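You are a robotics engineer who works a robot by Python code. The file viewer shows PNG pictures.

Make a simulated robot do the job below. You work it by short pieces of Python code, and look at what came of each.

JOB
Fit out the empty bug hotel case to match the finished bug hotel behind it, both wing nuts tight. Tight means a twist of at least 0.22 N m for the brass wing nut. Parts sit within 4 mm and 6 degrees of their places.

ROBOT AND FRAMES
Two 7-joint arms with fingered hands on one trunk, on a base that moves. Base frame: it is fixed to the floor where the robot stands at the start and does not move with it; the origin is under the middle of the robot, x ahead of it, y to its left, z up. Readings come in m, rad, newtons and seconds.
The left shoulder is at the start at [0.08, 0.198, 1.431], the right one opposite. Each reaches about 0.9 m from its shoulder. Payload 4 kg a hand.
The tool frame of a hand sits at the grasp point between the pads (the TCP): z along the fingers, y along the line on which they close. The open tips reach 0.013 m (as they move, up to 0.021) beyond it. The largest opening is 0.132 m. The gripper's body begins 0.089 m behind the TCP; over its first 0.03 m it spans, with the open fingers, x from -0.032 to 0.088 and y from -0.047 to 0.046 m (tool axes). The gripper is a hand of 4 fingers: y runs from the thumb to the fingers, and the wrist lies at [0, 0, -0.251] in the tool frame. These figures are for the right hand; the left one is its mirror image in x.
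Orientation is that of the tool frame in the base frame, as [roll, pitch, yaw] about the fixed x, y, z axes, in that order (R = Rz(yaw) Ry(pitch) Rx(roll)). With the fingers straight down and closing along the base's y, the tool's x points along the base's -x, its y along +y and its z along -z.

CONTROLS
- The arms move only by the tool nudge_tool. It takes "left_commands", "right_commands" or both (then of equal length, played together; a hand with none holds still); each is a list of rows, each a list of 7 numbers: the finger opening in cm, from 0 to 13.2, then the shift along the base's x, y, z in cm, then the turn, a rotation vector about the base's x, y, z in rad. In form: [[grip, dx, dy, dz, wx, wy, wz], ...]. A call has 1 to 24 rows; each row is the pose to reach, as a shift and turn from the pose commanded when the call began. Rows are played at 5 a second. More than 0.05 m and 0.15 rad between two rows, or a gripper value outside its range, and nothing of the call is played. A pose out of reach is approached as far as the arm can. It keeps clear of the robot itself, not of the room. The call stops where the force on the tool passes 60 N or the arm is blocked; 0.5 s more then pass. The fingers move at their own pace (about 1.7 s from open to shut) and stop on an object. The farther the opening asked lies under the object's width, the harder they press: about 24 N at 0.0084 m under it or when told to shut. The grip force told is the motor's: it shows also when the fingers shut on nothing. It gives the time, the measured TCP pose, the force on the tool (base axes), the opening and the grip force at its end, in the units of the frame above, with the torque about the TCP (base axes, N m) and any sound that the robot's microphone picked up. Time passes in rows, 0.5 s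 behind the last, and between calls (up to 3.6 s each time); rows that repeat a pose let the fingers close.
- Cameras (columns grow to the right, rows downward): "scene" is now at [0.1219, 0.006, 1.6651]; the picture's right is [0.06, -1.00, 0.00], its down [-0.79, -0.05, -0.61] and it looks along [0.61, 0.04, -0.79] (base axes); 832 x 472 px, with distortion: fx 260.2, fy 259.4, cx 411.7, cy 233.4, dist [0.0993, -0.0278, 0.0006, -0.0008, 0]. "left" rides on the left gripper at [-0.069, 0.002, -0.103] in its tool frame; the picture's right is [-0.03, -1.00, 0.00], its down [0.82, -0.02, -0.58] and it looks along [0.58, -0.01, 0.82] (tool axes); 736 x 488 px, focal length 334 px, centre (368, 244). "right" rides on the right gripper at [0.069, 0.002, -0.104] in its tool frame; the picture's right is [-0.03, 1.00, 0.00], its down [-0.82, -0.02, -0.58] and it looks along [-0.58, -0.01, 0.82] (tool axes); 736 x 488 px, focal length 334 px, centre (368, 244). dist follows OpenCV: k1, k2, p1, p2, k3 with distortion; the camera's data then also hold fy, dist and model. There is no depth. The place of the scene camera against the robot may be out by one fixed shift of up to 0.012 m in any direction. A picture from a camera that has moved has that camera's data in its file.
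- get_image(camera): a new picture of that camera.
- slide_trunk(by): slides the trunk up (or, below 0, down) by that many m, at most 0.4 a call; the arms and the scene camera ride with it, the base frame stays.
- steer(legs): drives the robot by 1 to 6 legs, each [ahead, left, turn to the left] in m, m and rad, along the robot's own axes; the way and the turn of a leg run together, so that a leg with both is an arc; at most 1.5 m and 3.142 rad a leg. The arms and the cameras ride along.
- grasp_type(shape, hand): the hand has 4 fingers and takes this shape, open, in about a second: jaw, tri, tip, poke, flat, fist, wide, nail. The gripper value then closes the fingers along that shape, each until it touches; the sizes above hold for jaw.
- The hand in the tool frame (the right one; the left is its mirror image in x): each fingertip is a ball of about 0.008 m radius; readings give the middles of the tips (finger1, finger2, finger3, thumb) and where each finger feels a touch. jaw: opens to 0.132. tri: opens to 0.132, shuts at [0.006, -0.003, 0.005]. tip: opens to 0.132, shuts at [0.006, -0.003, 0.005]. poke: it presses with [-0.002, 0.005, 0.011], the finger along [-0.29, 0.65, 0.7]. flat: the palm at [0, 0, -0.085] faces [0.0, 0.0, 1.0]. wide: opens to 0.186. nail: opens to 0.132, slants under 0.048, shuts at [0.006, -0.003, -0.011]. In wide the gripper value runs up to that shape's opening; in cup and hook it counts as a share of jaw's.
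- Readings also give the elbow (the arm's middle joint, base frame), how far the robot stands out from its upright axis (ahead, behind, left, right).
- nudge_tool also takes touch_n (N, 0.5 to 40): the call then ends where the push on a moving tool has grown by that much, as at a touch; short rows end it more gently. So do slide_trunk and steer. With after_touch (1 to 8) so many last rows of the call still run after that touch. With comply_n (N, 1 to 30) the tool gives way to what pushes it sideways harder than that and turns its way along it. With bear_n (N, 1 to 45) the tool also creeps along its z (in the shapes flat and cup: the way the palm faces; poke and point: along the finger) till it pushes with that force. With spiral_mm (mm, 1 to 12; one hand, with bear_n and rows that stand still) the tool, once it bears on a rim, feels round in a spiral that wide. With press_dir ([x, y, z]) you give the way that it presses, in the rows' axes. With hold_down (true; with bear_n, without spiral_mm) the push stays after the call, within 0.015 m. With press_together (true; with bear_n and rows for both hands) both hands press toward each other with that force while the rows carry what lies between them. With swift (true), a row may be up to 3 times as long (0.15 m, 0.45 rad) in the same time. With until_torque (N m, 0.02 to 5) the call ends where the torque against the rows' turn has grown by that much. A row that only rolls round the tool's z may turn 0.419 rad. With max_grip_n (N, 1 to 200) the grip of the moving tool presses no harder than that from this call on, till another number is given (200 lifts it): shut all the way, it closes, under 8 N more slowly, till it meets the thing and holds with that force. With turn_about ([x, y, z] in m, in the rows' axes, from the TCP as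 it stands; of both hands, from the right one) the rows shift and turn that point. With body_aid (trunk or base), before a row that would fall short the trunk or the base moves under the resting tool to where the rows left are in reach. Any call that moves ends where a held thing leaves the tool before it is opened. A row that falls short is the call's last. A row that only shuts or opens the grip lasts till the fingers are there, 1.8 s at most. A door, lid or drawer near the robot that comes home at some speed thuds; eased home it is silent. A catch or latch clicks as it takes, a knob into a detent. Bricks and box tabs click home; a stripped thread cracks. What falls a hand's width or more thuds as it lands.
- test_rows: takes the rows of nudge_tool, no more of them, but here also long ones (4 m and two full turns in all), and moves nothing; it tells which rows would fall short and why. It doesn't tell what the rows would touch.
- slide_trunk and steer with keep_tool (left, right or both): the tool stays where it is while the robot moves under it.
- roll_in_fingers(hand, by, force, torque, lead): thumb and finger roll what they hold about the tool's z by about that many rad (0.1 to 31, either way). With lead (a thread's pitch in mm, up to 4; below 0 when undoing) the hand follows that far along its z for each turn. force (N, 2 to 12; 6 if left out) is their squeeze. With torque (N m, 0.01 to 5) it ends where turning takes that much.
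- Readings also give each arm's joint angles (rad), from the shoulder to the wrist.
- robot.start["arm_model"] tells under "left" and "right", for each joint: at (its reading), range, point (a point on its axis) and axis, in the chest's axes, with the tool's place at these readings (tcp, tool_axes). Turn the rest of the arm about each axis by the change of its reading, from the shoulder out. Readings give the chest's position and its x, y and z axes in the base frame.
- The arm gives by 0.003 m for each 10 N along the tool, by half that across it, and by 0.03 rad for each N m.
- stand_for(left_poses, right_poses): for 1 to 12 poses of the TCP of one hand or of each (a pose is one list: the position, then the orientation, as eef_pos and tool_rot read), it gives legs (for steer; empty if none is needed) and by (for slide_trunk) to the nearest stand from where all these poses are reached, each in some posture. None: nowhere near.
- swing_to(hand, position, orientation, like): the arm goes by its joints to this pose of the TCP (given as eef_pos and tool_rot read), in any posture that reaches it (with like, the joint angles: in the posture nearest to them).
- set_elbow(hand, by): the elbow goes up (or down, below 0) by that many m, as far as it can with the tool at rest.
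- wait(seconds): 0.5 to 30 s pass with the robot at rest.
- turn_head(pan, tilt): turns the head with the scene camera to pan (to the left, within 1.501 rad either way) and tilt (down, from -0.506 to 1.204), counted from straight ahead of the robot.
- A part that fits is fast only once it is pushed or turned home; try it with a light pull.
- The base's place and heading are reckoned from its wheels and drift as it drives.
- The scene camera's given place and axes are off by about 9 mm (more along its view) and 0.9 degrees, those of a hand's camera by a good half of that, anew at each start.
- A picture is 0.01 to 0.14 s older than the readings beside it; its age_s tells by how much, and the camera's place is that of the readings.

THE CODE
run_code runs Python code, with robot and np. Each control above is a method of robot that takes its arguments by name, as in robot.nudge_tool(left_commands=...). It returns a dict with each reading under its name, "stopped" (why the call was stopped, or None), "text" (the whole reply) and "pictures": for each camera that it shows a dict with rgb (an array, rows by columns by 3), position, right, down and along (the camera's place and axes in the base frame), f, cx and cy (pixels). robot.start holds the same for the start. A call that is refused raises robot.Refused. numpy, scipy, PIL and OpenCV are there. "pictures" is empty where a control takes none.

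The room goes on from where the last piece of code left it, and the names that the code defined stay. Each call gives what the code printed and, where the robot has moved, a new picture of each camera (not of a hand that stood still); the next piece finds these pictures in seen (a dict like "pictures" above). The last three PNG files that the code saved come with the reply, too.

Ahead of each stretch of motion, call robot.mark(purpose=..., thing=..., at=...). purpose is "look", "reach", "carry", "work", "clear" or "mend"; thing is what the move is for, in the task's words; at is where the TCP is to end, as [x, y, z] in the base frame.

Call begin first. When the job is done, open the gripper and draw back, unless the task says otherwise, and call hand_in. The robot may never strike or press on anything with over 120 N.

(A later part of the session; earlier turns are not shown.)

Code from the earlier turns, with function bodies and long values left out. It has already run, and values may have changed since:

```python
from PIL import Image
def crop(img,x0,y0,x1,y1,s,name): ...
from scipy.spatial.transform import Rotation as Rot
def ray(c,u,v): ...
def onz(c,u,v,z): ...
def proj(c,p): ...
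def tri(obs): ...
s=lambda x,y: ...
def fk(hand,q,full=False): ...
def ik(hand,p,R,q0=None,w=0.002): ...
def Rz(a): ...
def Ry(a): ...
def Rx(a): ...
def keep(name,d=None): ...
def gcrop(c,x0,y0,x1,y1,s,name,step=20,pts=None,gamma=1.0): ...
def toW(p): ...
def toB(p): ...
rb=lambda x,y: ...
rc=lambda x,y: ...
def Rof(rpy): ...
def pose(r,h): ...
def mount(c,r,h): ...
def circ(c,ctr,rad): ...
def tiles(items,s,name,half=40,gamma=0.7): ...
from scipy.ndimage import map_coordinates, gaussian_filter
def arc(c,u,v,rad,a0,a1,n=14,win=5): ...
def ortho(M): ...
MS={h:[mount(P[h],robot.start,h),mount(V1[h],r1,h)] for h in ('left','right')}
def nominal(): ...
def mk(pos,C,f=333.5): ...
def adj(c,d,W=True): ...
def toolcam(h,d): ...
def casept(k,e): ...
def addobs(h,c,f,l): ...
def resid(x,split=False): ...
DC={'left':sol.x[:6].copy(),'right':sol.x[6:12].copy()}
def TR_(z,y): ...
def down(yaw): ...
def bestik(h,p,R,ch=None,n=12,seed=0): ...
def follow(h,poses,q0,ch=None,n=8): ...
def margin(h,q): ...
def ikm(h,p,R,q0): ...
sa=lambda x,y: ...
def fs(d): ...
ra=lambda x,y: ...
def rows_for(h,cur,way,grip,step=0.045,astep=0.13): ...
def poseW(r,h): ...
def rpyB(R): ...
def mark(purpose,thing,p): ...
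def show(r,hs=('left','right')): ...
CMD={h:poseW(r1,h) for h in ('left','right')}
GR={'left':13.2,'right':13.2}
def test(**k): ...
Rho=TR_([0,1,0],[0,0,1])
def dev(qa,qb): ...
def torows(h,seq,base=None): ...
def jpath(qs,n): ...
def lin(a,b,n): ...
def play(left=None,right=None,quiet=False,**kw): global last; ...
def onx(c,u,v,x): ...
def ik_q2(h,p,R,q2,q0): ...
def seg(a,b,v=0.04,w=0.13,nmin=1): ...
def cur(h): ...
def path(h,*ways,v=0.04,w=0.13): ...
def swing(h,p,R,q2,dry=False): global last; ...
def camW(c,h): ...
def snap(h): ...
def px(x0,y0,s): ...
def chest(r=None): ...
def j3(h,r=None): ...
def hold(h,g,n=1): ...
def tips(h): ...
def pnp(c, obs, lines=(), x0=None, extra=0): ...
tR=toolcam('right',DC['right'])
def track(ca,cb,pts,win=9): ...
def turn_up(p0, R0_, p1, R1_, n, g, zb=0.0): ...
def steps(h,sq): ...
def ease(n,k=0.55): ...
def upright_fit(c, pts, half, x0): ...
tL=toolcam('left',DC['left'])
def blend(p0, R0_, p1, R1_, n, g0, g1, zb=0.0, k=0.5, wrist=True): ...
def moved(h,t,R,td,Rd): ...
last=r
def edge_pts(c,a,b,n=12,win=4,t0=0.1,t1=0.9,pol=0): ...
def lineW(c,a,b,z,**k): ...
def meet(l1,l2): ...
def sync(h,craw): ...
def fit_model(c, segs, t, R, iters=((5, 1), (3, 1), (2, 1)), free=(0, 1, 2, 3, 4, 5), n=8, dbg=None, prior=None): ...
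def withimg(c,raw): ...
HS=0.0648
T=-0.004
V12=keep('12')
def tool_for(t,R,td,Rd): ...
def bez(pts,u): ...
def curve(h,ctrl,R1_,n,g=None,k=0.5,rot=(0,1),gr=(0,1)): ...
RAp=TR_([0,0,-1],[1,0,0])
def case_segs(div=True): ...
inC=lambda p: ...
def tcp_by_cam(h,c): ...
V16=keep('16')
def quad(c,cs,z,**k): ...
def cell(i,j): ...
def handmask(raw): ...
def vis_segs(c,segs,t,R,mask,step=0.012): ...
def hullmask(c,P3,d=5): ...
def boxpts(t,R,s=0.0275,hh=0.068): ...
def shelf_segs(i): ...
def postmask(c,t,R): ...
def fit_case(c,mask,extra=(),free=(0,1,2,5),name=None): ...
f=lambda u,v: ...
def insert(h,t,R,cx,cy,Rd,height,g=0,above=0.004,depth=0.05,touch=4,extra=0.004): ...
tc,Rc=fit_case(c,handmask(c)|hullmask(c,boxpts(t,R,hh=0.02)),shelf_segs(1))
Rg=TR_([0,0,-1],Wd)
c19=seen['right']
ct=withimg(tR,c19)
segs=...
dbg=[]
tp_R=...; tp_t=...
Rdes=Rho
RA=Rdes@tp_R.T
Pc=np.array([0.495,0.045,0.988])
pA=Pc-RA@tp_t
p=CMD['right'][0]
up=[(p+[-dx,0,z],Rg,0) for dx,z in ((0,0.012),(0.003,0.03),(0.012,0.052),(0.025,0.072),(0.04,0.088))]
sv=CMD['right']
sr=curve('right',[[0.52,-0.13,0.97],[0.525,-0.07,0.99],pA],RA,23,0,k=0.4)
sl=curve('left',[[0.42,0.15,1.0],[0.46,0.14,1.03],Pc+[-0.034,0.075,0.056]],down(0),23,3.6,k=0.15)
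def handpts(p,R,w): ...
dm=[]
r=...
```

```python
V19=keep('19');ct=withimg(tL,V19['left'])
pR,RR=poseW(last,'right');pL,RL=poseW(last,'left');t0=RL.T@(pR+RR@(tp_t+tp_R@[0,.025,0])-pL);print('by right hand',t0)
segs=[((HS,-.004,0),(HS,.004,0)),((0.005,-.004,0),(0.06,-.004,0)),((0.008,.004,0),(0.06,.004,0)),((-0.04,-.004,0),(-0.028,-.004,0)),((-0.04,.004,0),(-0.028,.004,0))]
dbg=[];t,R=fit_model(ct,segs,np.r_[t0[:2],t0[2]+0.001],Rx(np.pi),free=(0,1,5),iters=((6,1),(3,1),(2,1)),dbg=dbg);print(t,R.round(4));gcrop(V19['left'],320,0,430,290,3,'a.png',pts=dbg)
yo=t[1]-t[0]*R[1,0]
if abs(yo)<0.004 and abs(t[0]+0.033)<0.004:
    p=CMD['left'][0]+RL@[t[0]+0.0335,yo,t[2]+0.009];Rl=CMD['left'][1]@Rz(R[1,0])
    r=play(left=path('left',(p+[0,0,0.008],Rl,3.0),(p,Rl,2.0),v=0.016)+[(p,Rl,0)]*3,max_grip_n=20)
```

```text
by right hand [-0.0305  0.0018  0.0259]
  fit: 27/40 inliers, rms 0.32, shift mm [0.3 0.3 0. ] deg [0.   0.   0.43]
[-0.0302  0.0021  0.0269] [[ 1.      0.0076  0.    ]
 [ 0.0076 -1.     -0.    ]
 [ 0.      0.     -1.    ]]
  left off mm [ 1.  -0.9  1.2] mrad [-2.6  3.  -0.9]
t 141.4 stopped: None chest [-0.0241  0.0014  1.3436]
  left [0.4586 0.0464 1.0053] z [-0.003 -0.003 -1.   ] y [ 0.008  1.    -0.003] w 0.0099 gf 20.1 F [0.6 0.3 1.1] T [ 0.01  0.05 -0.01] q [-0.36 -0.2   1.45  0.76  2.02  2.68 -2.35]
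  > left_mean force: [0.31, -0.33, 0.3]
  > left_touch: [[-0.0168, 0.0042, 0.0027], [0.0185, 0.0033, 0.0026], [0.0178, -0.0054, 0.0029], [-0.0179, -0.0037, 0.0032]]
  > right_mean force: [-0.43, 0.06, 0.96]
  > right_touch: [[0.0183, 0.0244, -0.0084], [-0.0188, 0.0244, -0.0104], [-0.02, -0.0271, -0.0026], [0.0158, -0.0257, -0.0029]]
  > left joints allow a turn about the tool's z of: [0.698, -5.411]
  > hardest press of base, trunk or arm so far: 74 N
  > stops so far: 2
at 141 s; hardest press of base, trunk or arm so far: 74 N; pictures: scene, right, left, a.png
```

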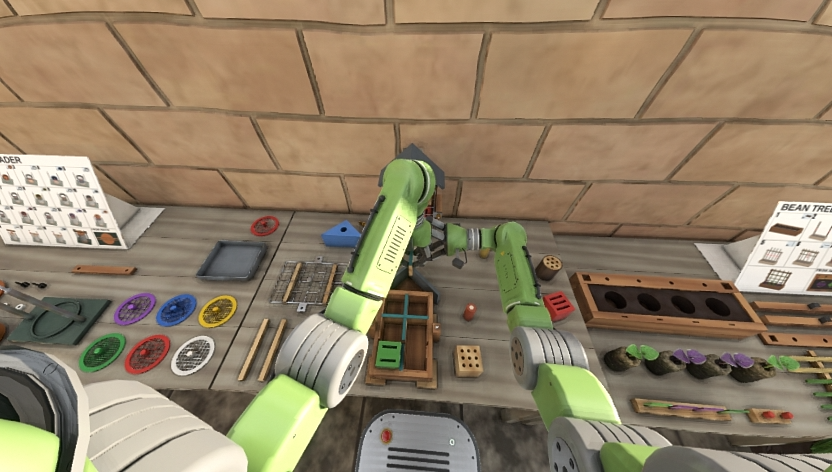

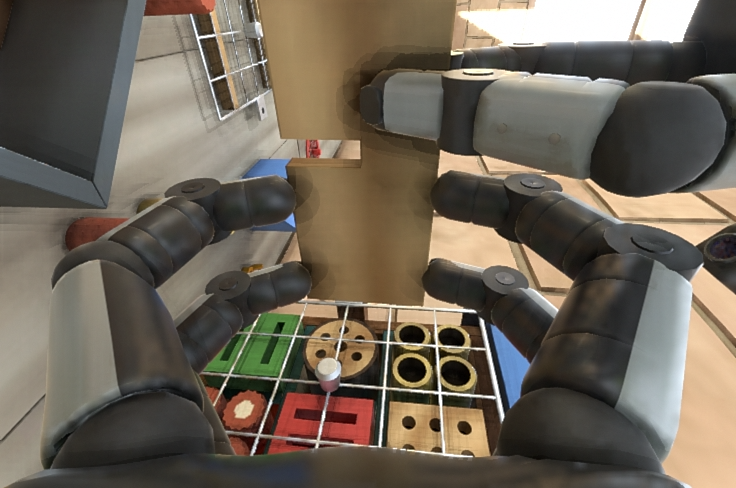

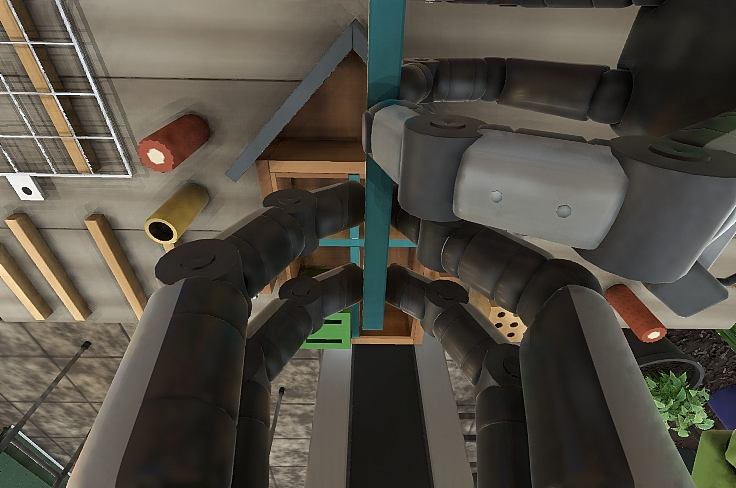

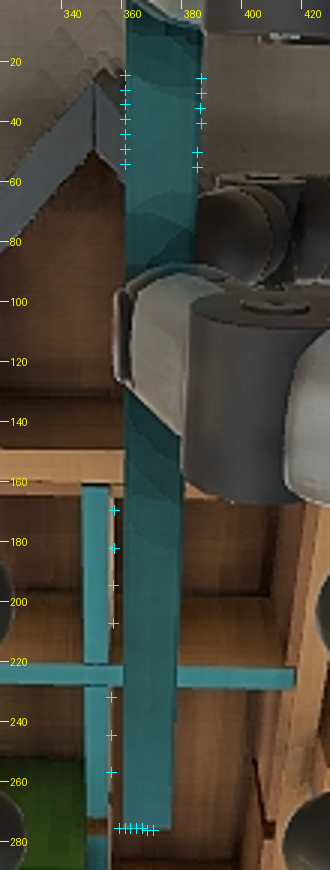

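```python
pA,RA=CMD['right'];mark('clear','second shelf',pA-0.05*RA[:,2])
r=play(right=[(pA,RA,5.8),(pA-0.008*RA[:,2],RA,6.0),(pA-0.03*RA[:,2],RA,6.0),(pA-0.055*RA[:,2],RA,6.0)])
cr=snap('right');cl=snap('left');c=camW(cr,'right')
segs=[((-HS,-.025,T),(-HS,.025,T)),((-0.06,.025,T),(-0.005,.025,T)),((0.03,.025,T),(0.04,.025,T)),((0.006,-.025,T),(0.04,-.025,T)),((-0.06,-.025,T),(-0.006,-.025,T)),((.0045,-0.004,T),(.0045,-.024,T)),((-.0045,-0.001,T),(-.0045,-.024,T)),((-.0045,0,T),(.0045,0,T))]
dbg=[];t,R=fit_model(c,segs,Pc,Rdes,iters=((8,1),(3,1),(2,1)),dbg=dbg,prior=[.003]*3+[.02]*3);gcrop(c,270,0,450,250,3,'a.png',pts=dbg)
pL,RL=poseW(last,'left');Rup=R@np.array([[1,0,0],[0,0,1],[0,-1,0.]]);print(Rup.round(4))
t0=RL.T@(t+R@[0,.025,0]-pL);R0_=RL.T@Rup;print('top mid in left tool',t0,Rot.from_matrix(R0_@Rx(np.pi)).as_rotvec(degrees=True))
gcrop(cl,330,230,430,350,6,'b.png',step=10,gamma=0.7)
```

```text
right off mm [-2.8 -0.5 -0.8] mrad [ 0.9  2.5 -4.2]
t 144.3 stopped: None chest [-0.0241  0.001   1.3436]
  right [ 0.5244 -0.0056  0.9936] z [-0.006  0.994 -0.109] y [0.006 0.109 0.994] w 0.0595 gf 0.0 F [ 0.5 -0.7  0.4] T [-0.01  0.02 -0.02] q [ 0.12  0.2   0.55  0.75  2.16 -2.09 -0.94]
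  > left_touch: [[-0.0184, 0.0036, 0.0034], [0.0182, 0.0031, 0.0038], [0.0177, -0.0052, 0.0025], [-0.0174, -0.0039, 0.0032]]
  > right joints allow a turn about the tool's z of: [4.189, -2.094]
  > hardest press of base, trunk or arm so far: 74 N
  > stops so far: 2
  fit: 64/64 inliers, rms 0.35, shift mm [-2.6  2.8  1.3] deg [-0.5   0.92 -0.49]
[[-0.9998 -0.0084  0.0162]
 [ 0.0085 -0.9999  0.0086]
 [ 0.0161  0.0087  0.9998]]
top mid in left tool [-0.0342  0.0022 -0.0086] [0.3504 0.7495 0.0034]
at 144 s; hardest press of base, trunk or arm so far: 74 N; pictures: scene, right, a.png, b.png
```

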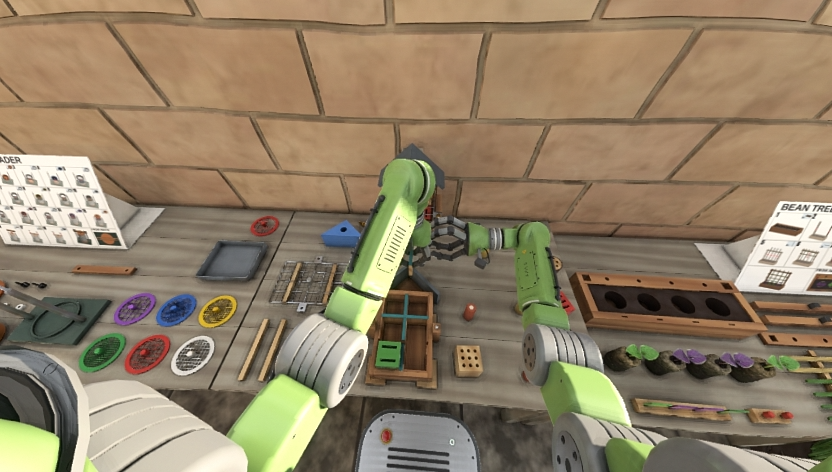

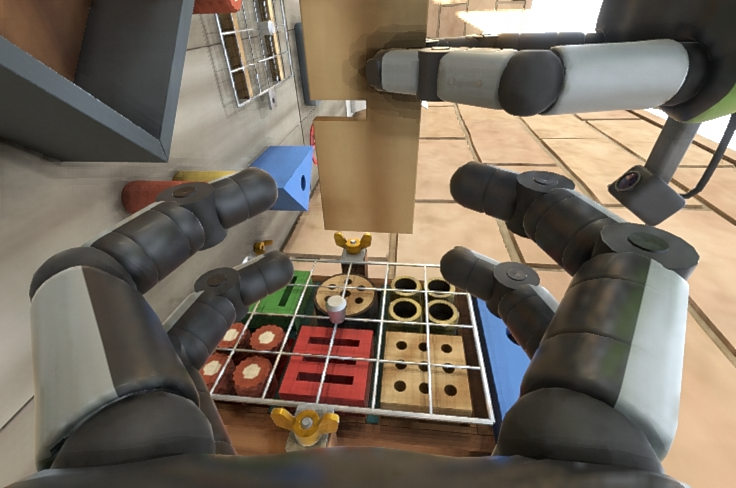

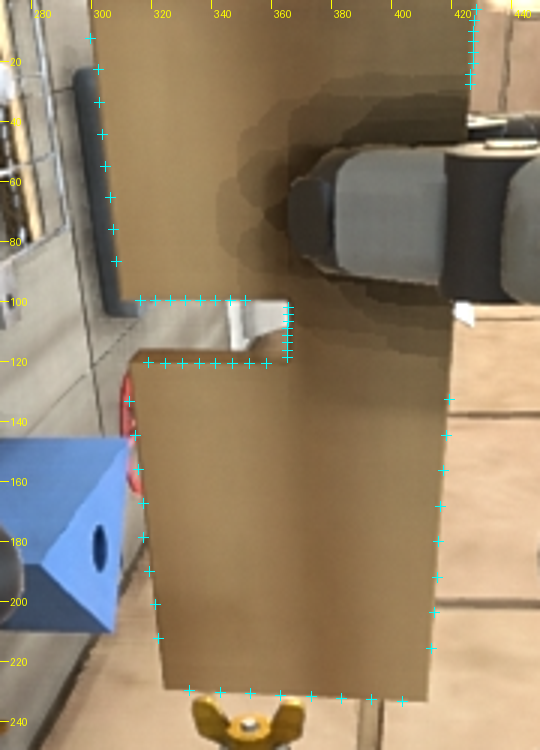

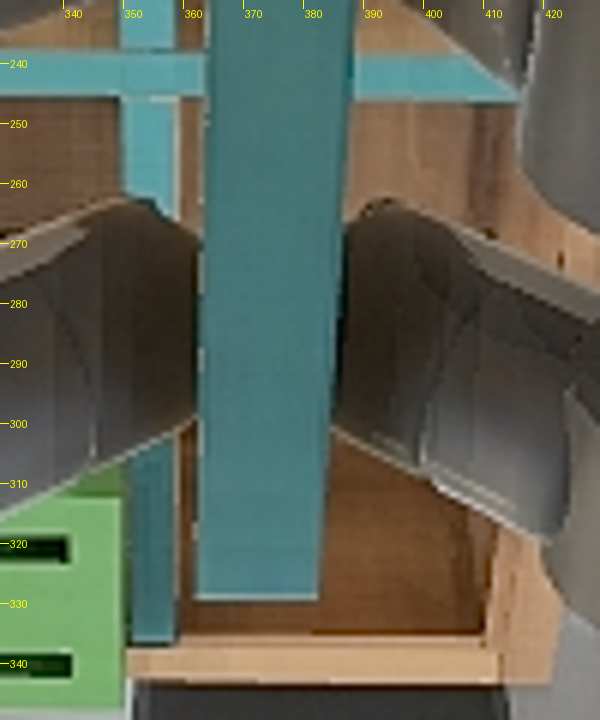

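```python
for ze in (-0.007,-0.008,-0.009): print(ze,onz(tL,372.2,329.4,ze)[0]-HS)
sh_R=Rot.from_rotvec([0.1,0.5,0],degrees=True).as_matrix()@Rx(np.pi);sh_t=np.array([-0.0338,-0.0005,-0.0075])
ssegs=[((0.052,-.004,0),(0.064,-.004,0)),((0.052,.004,0),(0.064,.004,0)),((-0.035,-.004,0),(0.005,-.004,0)),((-0.035,.004,0),(0.005,.004,0)),((0.02,-.004,0),(0.04,-.004,0)),((0.02,.004,0),(0.04,.004,0))]
sh_t,sh_R=fit_model(withimg(tL,cl),ssegs,sh_t,sh_R,free=(1,2,5),iters=((5,1),(2,1)));print(sh_t)
pL,RL=tool_for(sh_t,sh_R,tc+Rc@[-0.033,0,0.05+0.026],Rc@Rz(-np.pi/2));print(pL)
sr=curve('right',[[0.53,-0.17,1.0],[0.47,-0.26,0.97],[0.43,-0.285,0.94]],RAp,22,6.0,k=0.4)
sl=hold('left',0,4)+curve('left',[[0.40,0.07,1.01],pL+[0.02,0,0.06],pL],RL,18,0,k=0.3,rot=(0,0.9))
print(steps('right',sr),steps('left',sl));test(left=sl,right=sr)
mark('carry','second shelf',pL-[0,0,0.076])
r=play(left=sl,right=sr);print(j3('right'),j3('left'))
```

```text
-0.007 -0.0305746802126452
-0.008 -0.03175352117673684
-0.009 -0.03293236214082847
  fit: 48/48 inliers, rms 0.26, shift mm [ 0.   0.2 -2.8] deg [ 0.    0.   -0.51]
[-0.0338 -0.0003 -0.0103]
[0.294  0.023  0.9228]
(np.float64(2.12), np.float64(0.137)) (np.float64(1.52), np.float64(0.126))
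every row is in reach
left fingertips at the last pose, as now bent (base frame): [[0.654, 0.186, 0.921], [0.665, 0.152, 0.921], [0.683, 0.157, 0.92], [0.672, 0.191, 0.92]]
right fingertips at the last pose, as now bent (base frame): [[0.916, -0.058, 0.942], [0.926, -0.093, 0.941], [0.854, -0.114, 0.942], [0.843, -0.08, 0.942]]
--
  left off mm [0.5 0.8 3.1] mrad [-0.7 -0.2 -1.1]
  right off mm [-2.  -0.4 -1.2] mrad [-0.   0.6  3.2]
t 149.2 stopped: None chest [-0.0256  0.0004  1.3481]
  left [0.2945 0.0238 0.9259] z [-0.002  0.008 -1.   ] y [-1.     0.007  0.002] w 0.0094 gf 19.5 F [ 0.1  0.4 -0.7] T [-0.03  0.03 -0.03] q [-0.63 -0.57  1.    1.63  1.86  2.84 -0.65]
  right [ 0.428  -0.2854  0.9388] z [-0.001 -0.    -1.   ] y [ 1.     0.003 -0.001] w 0.0595 gf 0.0 F [ 0.8 -0.2  0.3] T [-0.   -0.04  0.  ] q [ 0.23 -0.4   1.28  1.06  1.   -2.52  0.77]
  > left_touch: [[-0.018, 0.0045, 0.0025], [0.0183, 0.0028, 0.0028], [0.0176, -0.0055, 0.0028], [-0.0172, -0.0036, 0.0039]]
  > left joints allow a turn about the tool's z of: [2.793, -3.665]
  > right joints allow a turn about the tool's z of: [2.443, -4.014]
  > hardest press of base, trunk or arm so far: 74 N
  > stops so far: 2
[ 0.0152 -0.1831 -0.1547] [ 0.0054  0.2511 -0.141 ]
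at 149 s; hardest press of base, trunk or arm so far: 74 N; pictures: scene, right, left
```

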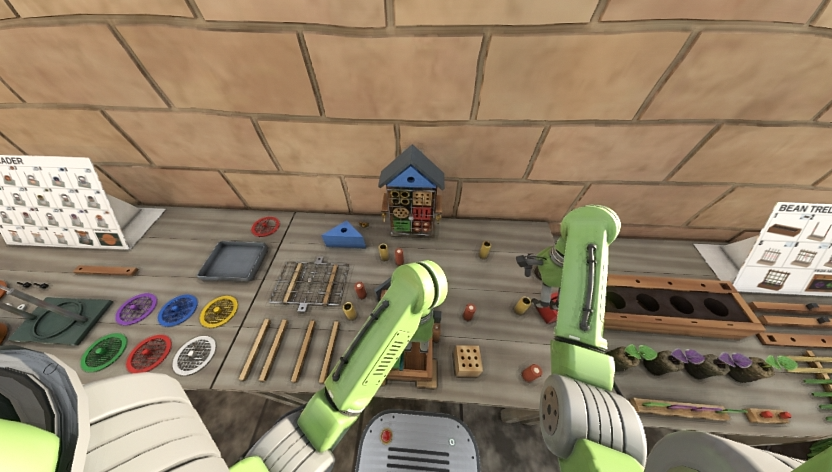

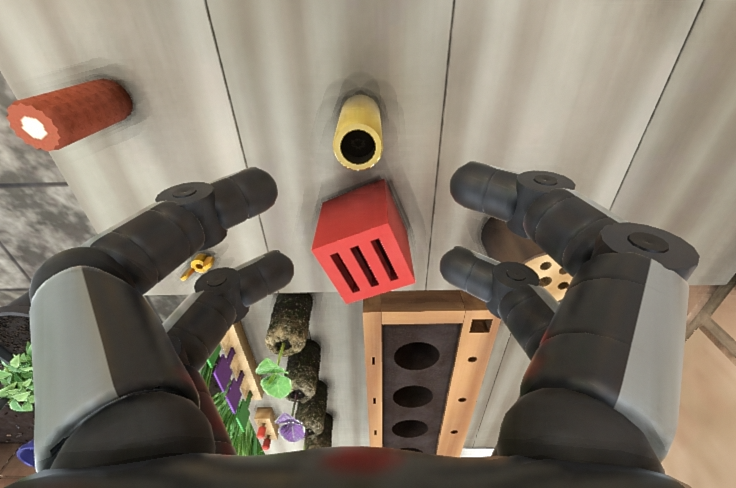

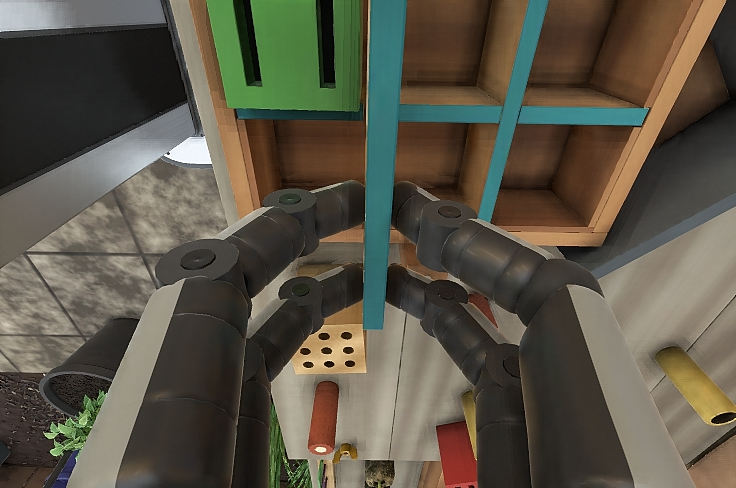

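```python
V20=keep('20')
for h in MS: MS[h].append(mount(V20[h],last,h))
c=camW(V20['left'],'left');sh_t=np.array([-0.034,sh_t[1],-0.009])
sh_t,sh_R=fit_model(withimg(tL,V20['left']),ssegs,sh_t,sh_R,free=(1,5),iters=((4,1),(2,1)))
pt,Rt=tcp_by_cam('left',c);t=pt+Rt@sh_t;R=Rt@sh_R
m=handmask(c)|hullmask(c,[t+R@[x,y,z] for x in(-.04,HS) for y in(-.004,.004) for z in(0,-.05)])|hullmask(c,boxpts(cell(-1,1)+[0,0,.018],Rc,hh=.02))
tc,Rc=fit_case(c,m,shelf_segs(1),name='a.png')
print('green far edge',[(inC(onz(c,*p,tc[2]+.018))*1000).round(1) for p in edge_pts(c,(342,0),(342,108),n=4,win=4)])
for x in (-HS,0,HS): print((inC(t+R@[x,0,-.05])*1000).round(1))
print(Rot.from_matrix(Rc.T@R@Rz(np.pi/2)).as_rotvec(degrees=True))
```

```text
fit: 38/48 inliers, rms 0.48, shift mm [ 0.  -0.1  0. ] deg [ 0.    0.   -0.03]
  fit: 161/165 inliers, rms 0.35, shift mm [-0.9  0.9 -0. ] deg [0.   0.   0.12]
  case [0.3266 0.0577 0.8574] 0.28
green far edge [array([-44.9,  39.5,  18. ]), array([-45.5,  30.4,  18. ]), array([-45.8,  20.6,  18. ]), array([-46.5,   9.8,  18. ])]
[-31.8  65.3  27.7]
[-32.    0.5  27.6]
[-32.1 -64.3  27.5]
[ 0.0878 -0.0804 -0.152 ]
at 149 s; hardest press of base, trunk or arm so far: 74 N; pictures: a.png
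```

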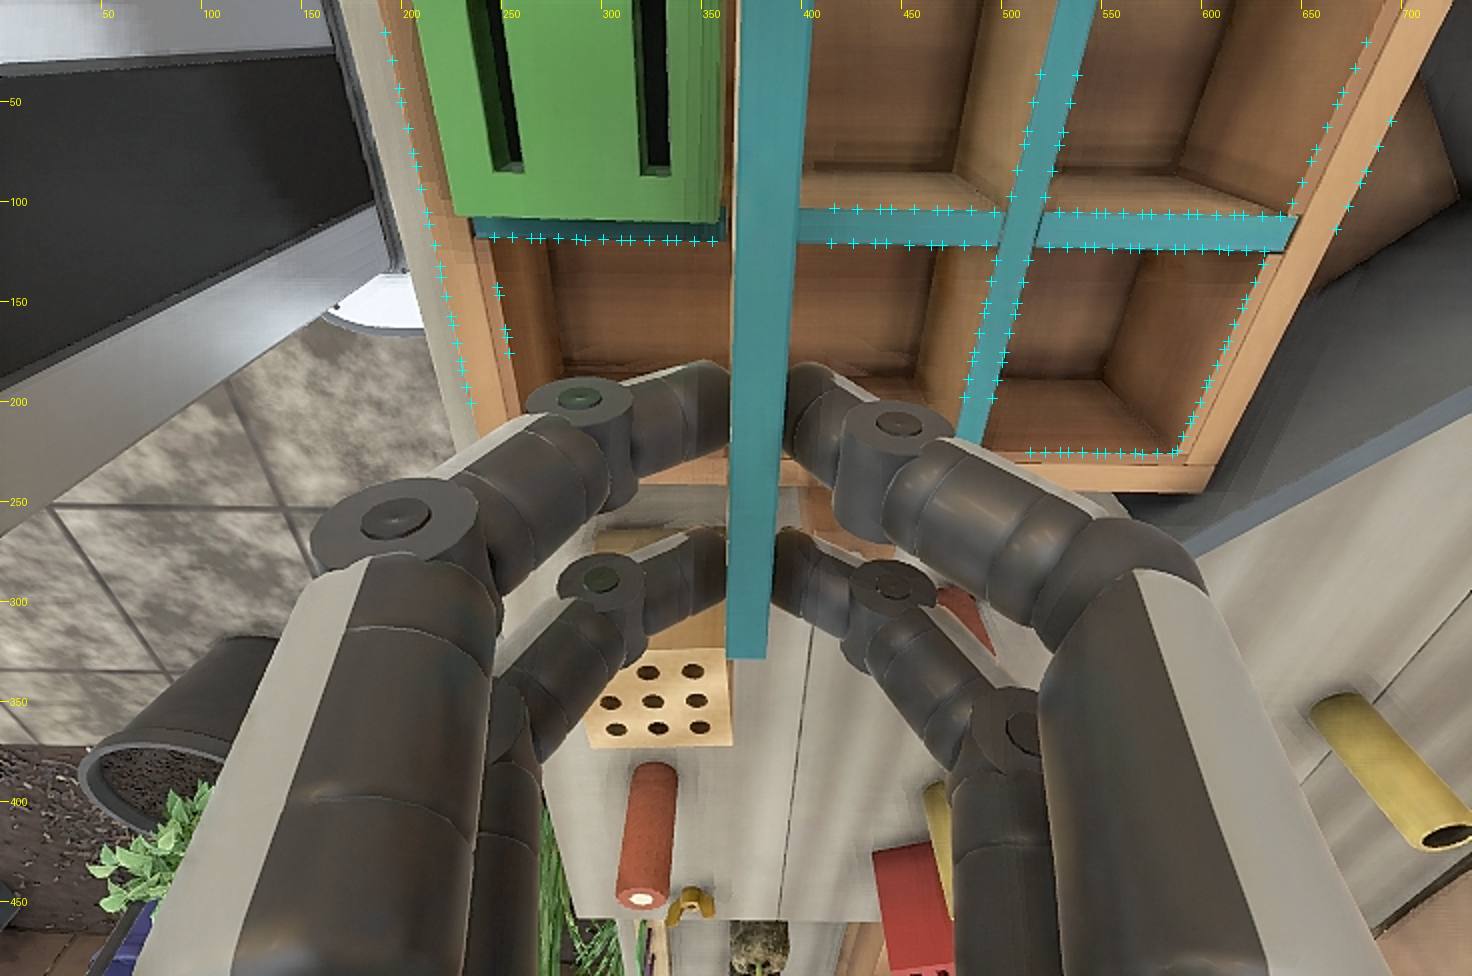

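```python
print([(inC(onz(c,*p,tc[2]+.018))*1000).round(1) for p in edge_pts(c,(360.5,0),(359,108),n=4,win=3)],(inC(onz(c,362.5,112,tc[2]))*1000).round(1))
p,Rl=moved('left',t,R,tc+Rc@[-0.0332,0.0,0.05+0.004],Rc@Rz(-np.pi/2));print(p-CMD['left'][0])
sq=[(p+[0,0,0.021],Rl,0),(p+[0,0,0.016],Rl,0)];sq+=lin(sq[-1],(p-[0,0,0.058],Rl,0),15)
r=play(left=sq,touch_n=5);print('went',p[2]-CMD['left'][0][2])
```

```text
[array([-37.9,  39.6,  18. ]), array([-37.9,  30.5,  18. ]), array([-38.1,  20.7,  18. ]), array([-38.5,  10. ,  18. ])] [-37.9  -0.1   0. ]
[-0.0011 -0.0004 -0.0235]
  left off mm [0.2 0.1 5.6] mrad [ 2.8 -1.6 -3.8]
t 153.4 stopped: stopped in row 17 (left hand): the force on the tool changed by as much as was asked; the commanded pose now lies on the row's line, as far along as the tool got chest [-0.0251  0.0005  1.351 ]
  left [0.2931 0.0227 0.8469] z [-0.002  0.01  -1.   ] y [-1.     0.007  0.002] w 0.0094 gf 20.2 F [0.6 1.  1.7] T [ 0.04 -0.03  0.02] q [-0.64 -0.42  0.6   1.71  2.2   2.43 -0.3 ]
  > left_touch: [[-0.0176, 0.0046, 0.0026], [0.0181, 0.0034, 0.0028], [0.0184, -0.0057, 0.0021], [-0.0179, -0.0048, 0.0046]]
  > left joints allow a turn about the tool's z of: [2.967, -3.316]
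  > hardest press of base, trunk or arm so far: 74 N
  > stops so far: 2
  > stopped in row 17 (left hand): the force on the tool changed by as much as was asked; the commanded pose now lies on the row's line, as far along as the tool got
went 0.05238215031720661
at 153 s; hardest press of base, trunk or arm so far: 74 N; pictures: scene, left
```

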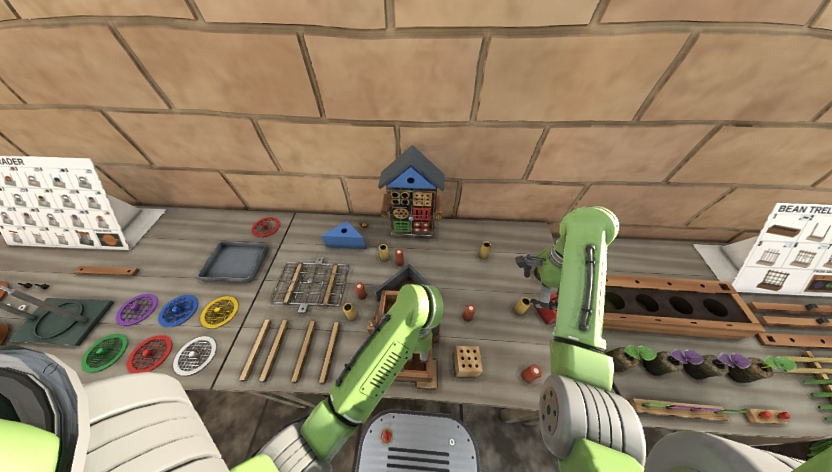

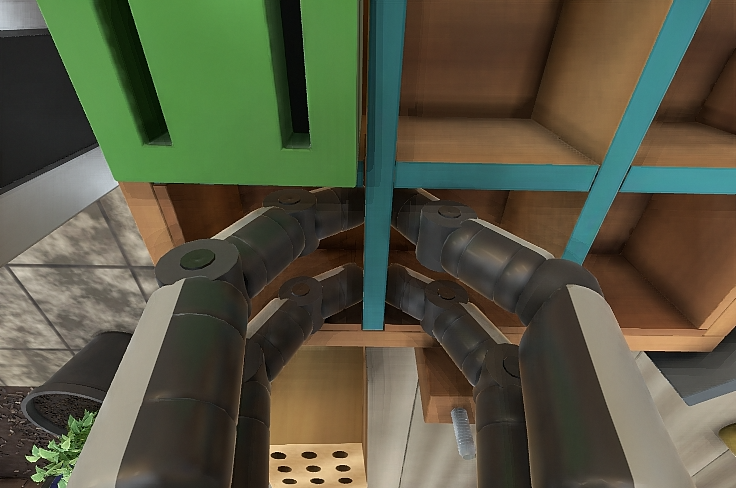

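```python
p,Rl=CMD['left'];mark('clear','second shelf',[0.39,0.20,0.94])
sl=[(p,Rl,2.4),(p+[0,0,0.012],Rl,2.4),(p+[0,0,0.04],Rl,2.8)]
sv=CMD['left'];CMD['left']=sl[-1][:2];GR['left']=2.8;sl+=curve('left',[[0.31,0.03,0.96],[0.39,0.12,0.96],[0.40,0.19,0.94]],down(np.pi),14,4.2,k=0.2);CMD['left']=sv
test(left=sl);r=play(left=sl);print(j3('left'))
mark('reach','bamboo tube',[0.4235,-0.2766,0.866])
r=robot.grasp_type(shape='tip',hand='right');last=r;GR['right']=13.2
r=play(right=hold('right',4.0,1));print(r['right_fingertips'])
```

```text
every row is in reach
left fingertips at the last pose, as now bent (base frame): [[0.707, 0.349, 0.936], [0.742, 0.359, 0.936], [0.737, 0.377, 0.936], [0.702, 0.365, 0.935]]
--
  left off mm [ 0.1 -0.9 -2.7] mrad [-7.6 -0.   1. ]
t 158.1 stopped: None chest [-0.0248  0.0009  1.351 ]
  left [0.4001 0.1891 0.9373] z [ 0.    -0.008 -1.   ] y [ 0.001 -1.     0.008] w 0.0409 gf 0.0 F [-0.1 -0.2 -0.2] T [-0.01  0.04  0.  ] q [-0.02 -0.39  0.99  1.47  1.84  2.88  0.29]
  > left joints allow a turn about the tool's z of: [3.665, -2.618]
  > hardest press of base, trunk or arm so far: 74 N
  > stops so far: 2
[ 0.0141  0.1985 -0.1549]
  right off mm [-2.3  0.9 -0.3] mrad [2.  0.6 5.2]
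t 161.2 stopped: None chest [-0.0249  0.0007  1.3511]
  right [ 0.4277 -0.2841  0.9397] z [-0.001  0.002 -1.   ] y [ 1.     0.005 -0.001] w 0.0391 gf 0.0 F [-0.1 -0.6  0.8] T [ 0.05 -0.02 -0.01] q [ 0.23 -0.4   1.27  1.06  1.   -2.52  0.76]
  > left_mean force: [-0.08, 0.25, 0.06]
  > right_mean force: [0.19, -0.1, -0.03]
  > right joints allow a turn about the tool's z of: [2.443, -4.014]
  > hardest press of base, trunk or arm so far: 74 N
  > stops so far: 2
[[0.0174, 0.0237, 0.004], [-0.018, 0.0249, 0.0038], [-0.0178, -0.0242, 0.0039], [0.0179, -0.0277, 0.0047]]
at 161 s; hardest press of base, trunk or arm so far: 74 N; pictures: scene, right, left
```

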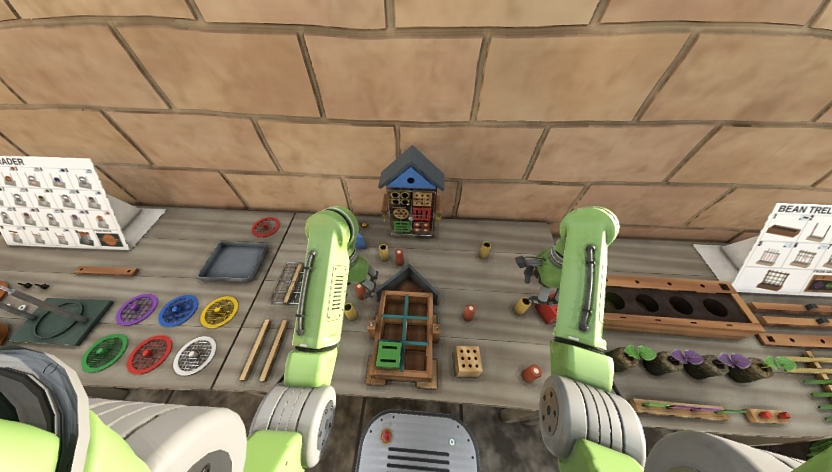

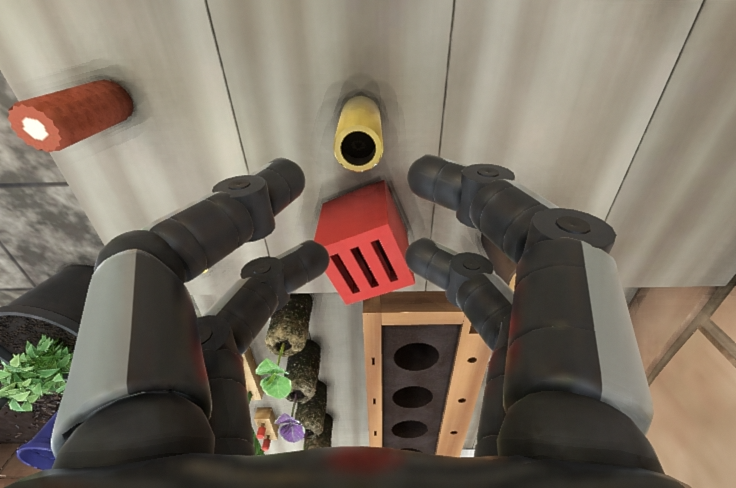

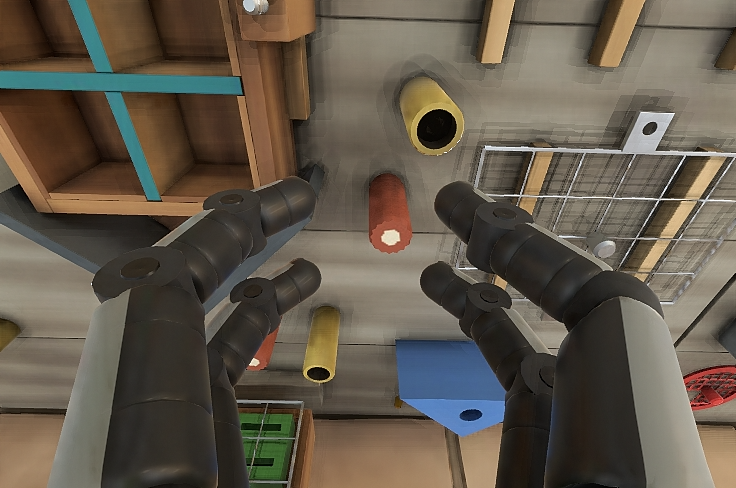

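```python
V21=keep('21')
for h in MS: MS[h].append(mount(V21[h],last,h))
def rect(c,ctr,z,half=0.025,res=0.00025):
    g=np.arange(-half,half+1e-9,res);X,Y=np.meshgrid(g,g,indexing='ij');P3=np.stack([ctr[0]+X.ravel(),ctr[1]+Y.ravel(),np.full(X.size,z)],1);uv=proj(c,P3)
    im=np.stack([map_coordinates(c['rgb'][...,k].astype(float),[uv[:,1],uv[:,0]],order=1,mode='constant',cval=128) for k in range(3)],1).reshape(len(g),len(g),3);return im,g
from scipy import ndimage as ndi
def tube(c,guess,kind,z=0.868,half=0.025,verbose=True):
    im,g=rect(c,guess,z,half);v=im.mean(2)
    if kind=='y':
        yl=(im[...,0]>im[...,2]*1.35)&(im[...,1]>im[...,2]*1.3)&(im[...,1]>0.75*im[...,0])&(v>70);lv=np.median(v[yl]) if yl.any() else 150;m=v<0.55*lv
    else:
        rd=(im[...,0]>1.4*im[...,1]);m=(im[...,1]>0.8*im[...,0])&(v>np.percentile(v[rd],80)*1.25 if rd.any() else v>170)
    m=ndi.binary_fill_holes(ndi.binary_opening(m,iterations=2));lab,n=ndi.label(m);best=None
    for i in range(1,n+1):
        k=lab==i
        if k[0].any() or k[-1].any() or k[:,0].any() or k[:,-1].any(): continue
        d=2*np.sqrt(k.sum()/np.pi)*(g[1]-g[0]);ci=np.array(ndi.center_of_mass(k));xy=g[0]+ci*(g[1]-g[0])
        sc=abs(d-(0.0195 if kind=='y' else 0.0115))*4+np.linalg.norm(xy)
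        if best is None or sc<best[0]: best=(sc,xy,d)
    p=np.r_[np.array(guess[:2])+best[1],z]
    if verbose: print('  tube',p,'blob d %.4f'%best[2])
    return p
cl=camW(V21['left'],'left');cr=camW(V21['right'],'right')
y2=tube(cl,[0.372,0.221],'y');r2s=tube(cl,[0.44,0.2],'r');y1=tube(cl,[0.587,0.15],'y');y4=tube(cr,[0.4235,-0.2766],'y');r4=tube(cr,[0.25,-0.263],'r')
ims=[rect(cl,y2,.868)[0],rect(cl,r2s,.868)[0],rect(cr,y4,.868)[0],rect(cr,r4,.868)[0]]
Image.fromarray(np.hstack(ims).astype(np.uint8)).resize((1608,402),Image.BICUBIC).save('a.png')
print(tri([(cr,*proj(cr,y4)[0]),(camW(V16['right'],'right'),*proj(camW(V16['right'],'right'),tube(camW(V16['right'],'right'),y4,'y'))[0])]))
```

```text
tube [0.3744 0.2213 0.868 ] blob d 0.0195
  tube [0.4399 0.2028 0.868 ] blob d 0.0111
  tube [0.5832 0.1502 0.868 ] blob d 0.0193
  tube [ 0.4241 -0.2782  0.868 ] blob d 0.0192
  tube [ 0.2509 -0.2638  0.868 ] blob d 0.0116
  tube [ 0.4244 -0.277   0.868 ] blob d 0.0190
(array([ 0.4244, -0.2775,  0.8686]), [0.5, 0.5])
at 161 s; hardest press of base, trunk or arm so far: 74 N; pictures: a.png
```

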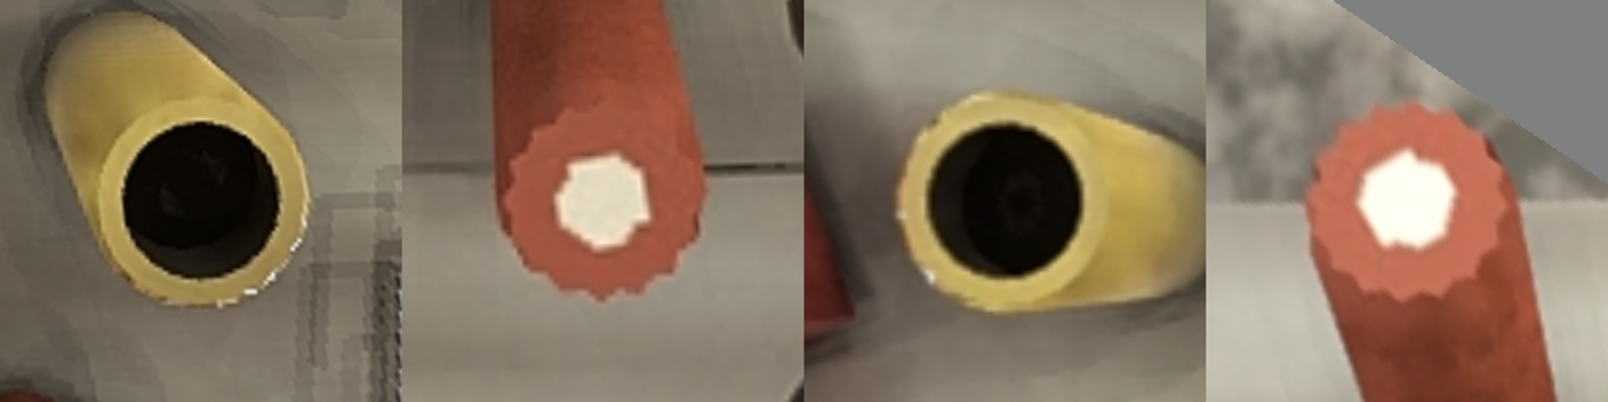

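```python
c=camW(V12['left'],'left');print([onx(c,*p,0.660) for p in [(408,417),(451,418),(410,464),(456,465),(333,291),(360,291),(330,310),(359,310)]])
sync('left',V21['left']);sync('right',V21['right'])
PAIR={'left':{'cam':np.array([-0.018,0,0]),'far':np.array([0.018,0,0])},'right':{'cam':np.array([0.018,-0.0018,0]),'far':np.array([-0.018,0,0])}}
ZG=0.868-0.007+0.0047
def tcp_at(h,xy,z,R,pair): return np.r_[np.array(xy[:2]),z]-R@PAIR[h][pair]
Rl=down(np.pi/2);Rr=down(np.radians(-160))
gl=tcp_at('left',y2,ZG,Rl,'cam');gr=tcp_at('right',y4,ZG,Rr,'cam')
sl=curve('left',[gl+[0,0,0.06],gl+[0,0,0.045],gl+[0,0,0.022]],Rl,13,3.8,k=0.1);sr=curve('right',[gr+[0,0,0.06],gr+[0,0,0.045],gr+[0,0,0.022]],Rr,13,4.2,k=0.1)
mark('reach','bamboo tubes',gl);print(steps('left',sl));r=play(left=sl,right=sr);print(j3('left'),j3('right'))
def intool(h,kind,pair,zt):
    c=withimg(toolcam(h,DC[h]),snap(h));return tube(c,PAIR[h][pair],kind,z=zt,half=0.02)
for h in ('left','right'):
    ztool=poseW(last,h)[0][2]-0.868;print(h,intool(h,'y','cam',ztool)-PAIR[h]['cam'])
```

```text
[array([0.66  , 0.0784, 1.0096]), array([0.66  , 0.11  , 1.0097]), array([0.66  , 0.0767, 1.0405]), array([0.66  , 0.1071, 1.0406]), array([0.66  , 0.012 , 0.8788]), array([0.66  , 0.0403, 0.8778]), array([0.66  , 0.0114, 0.9058]), array([0.66  , 0.0399, 0.9049])]
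(np.float64(0.6), np.float64(0.133))
  left off mm [0.4 0.9 1.1] mrad [-1.  -5.6 -1.2]
  right off mm [-0.7 -0.3 -1.3] mrad [3.3 4.4 3.9]
t 164.2 stopped: None chest [-0.0253  0.0016  1.353 ]
  left [0.3749 0.2042 0.8888] z [ 0.006 -0.001 -1.   ] y [-1.     0.001 -0.006] w 0.0377 gf 0.1 F [-0.7  0.  -0.1] T [ 0.   -0.02  0.02] q [ 0.02 -0.59  1.09  1.39  2.24  2.39 -0.92]
  right [ 0.4071 -0.2863  0.8864] z [-0.004  0.003 -1.   ] y [ 0.346 -0.938 -0.005] w 0.0414 gf 0.0 F [ 0.3  1.  -0.8] T [ 0.03 -0.05  0.02] q [ 0.25 -0.53  1.32  0.97  0.78 -2.2   1.75]
  > left joints allow a turn about the tool's z of: [2.269, -4.189]
  > right joints allow a turn about the tool's z of: [1.222, -5.236]
  > hardest press of base, trunk or arm so far: 74 N
  > stops so far: 2
[-0.0151  0.1955 -0.1392] [-0.0039 -0.1772 -0.1447]
  tube [-0.0168  0.0002  0.0208] blob d 0.0195
left [0.0012 0.0002 0.0208]
  tube [ 0.0177 -0.0012  0.0184] blob d 0.0193
right [-0.0003  0.0006  0.0184]
at 164 s; hardest press of base, trunk or arm so far: 74 N; pictures: scene, right, left
```

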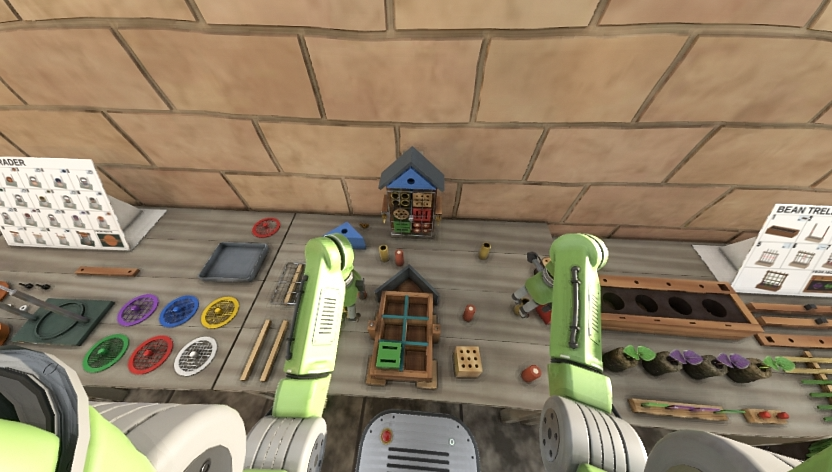

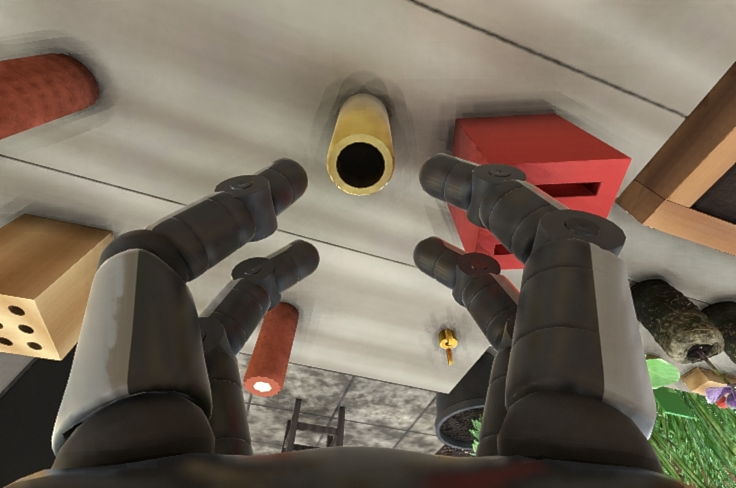

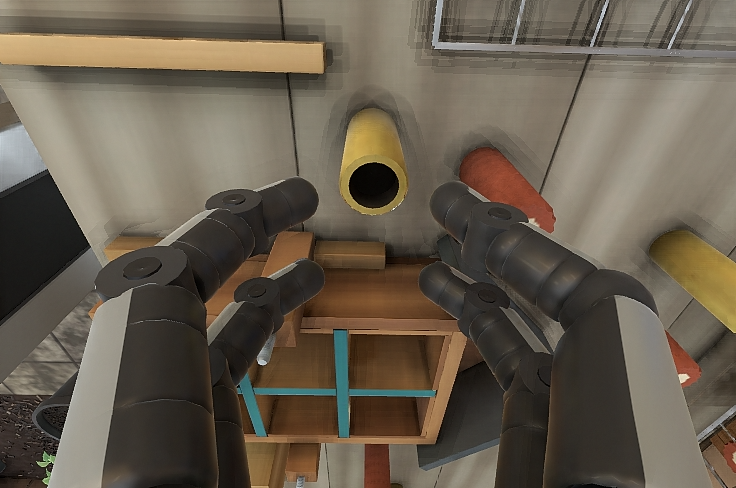

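```python
gl2=gl+Rl@[0.0012,0.0002,0]-[0,0,0.0007];gr2=gr+Rr@[-0.0003,0.0006,0]+[0,0,0.0005]
sl=[(gl2+[0,0,0.012],Rl,3.6),(gl2+[0,0,0.003],Rl,3.4),(gl2,Rl,3.2)]+[(gl2,Rl,1.9)]*2
sr=[(gr2+[0,0,0.012],Rr,4.2),(gr2+[0,0,0.003],Rr,3.9),(gr2,Rr,3.6)]+[(gr2,Rr,2.2)]*2
r=play(left=sl,right=sr,max_grip_n=10);print(r['left_fingertips'],r['right_fingertips'])
```

```text
left off mm [0.8 0.4 0.5] mrad [ 0.  -3.6  1.8]
  right off mm [-0.3 -0.5 -1.1] mrad [2.7 3.1 4.9]
t 166.6 stopped: None chest [-0.0255  0.0016  1.353 ]
  left [0.3751 0.2025 0.8655] z [ 0.004  0.    -1.   ] y [-1.    -0.002 -0.004] w 0.0198 gf 4.7 F [-1.   0.3 -0.2] T [-0.01 -0.02 -0.02] q [ 0.01 -0.56  1.    1.39  2.3   2.3  -0.85]
  right [ 0.4074 -0.2872  0.8651] z [-0.003  0.003 -1.   ] y [ 0.347 -0.938 -0.004] w 0.0223 gf 2.1 F [-0.6  0.1 -0.2] T [0.   0.01 0.03] q [ 0.25 -0.51  1.26  0.97  0.74 -2.13  1.7 ]
  > left_mean force: [0.19, 0.46, 0.23]
  > left_touch: [[-0.0182, 0.0142, 0.0053], -, -, [-0.0188, -0.0131, 0.0044]]
  > right_mean force: [-0.03, -0.2, -0.11]
  > right_touch: [[0.0177, 0.0155, 0.0045], -, -, [0.0189, -0.0121, 0.0047]]
  > left joints allow a turn about the tool's z of: [2.269, -4.014]
  > right joints allow a turn about the tool's z of: [1.396, -5.061]
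  > hardest press of base, trunk or arm so far: 74 N
  > stops so far: 2
[[-0.0173, 0.0199, 0.005], [0.0184, 0.0083, 0.0004], [0.0175, -0.0071, 0.0009], [-0.0175, -0.0189, 0.0061]] [[0.0184, 0.0213, 0.0049], [-0.0177, 0.0114, 0.0034], [-0.0183, -0.0104, 0.0035], [0.0176, -0.0192, 0.0052]]
at 167 s; hardest press of base, trunk or arm so far: 74 N; pictures: scene, right, left
```

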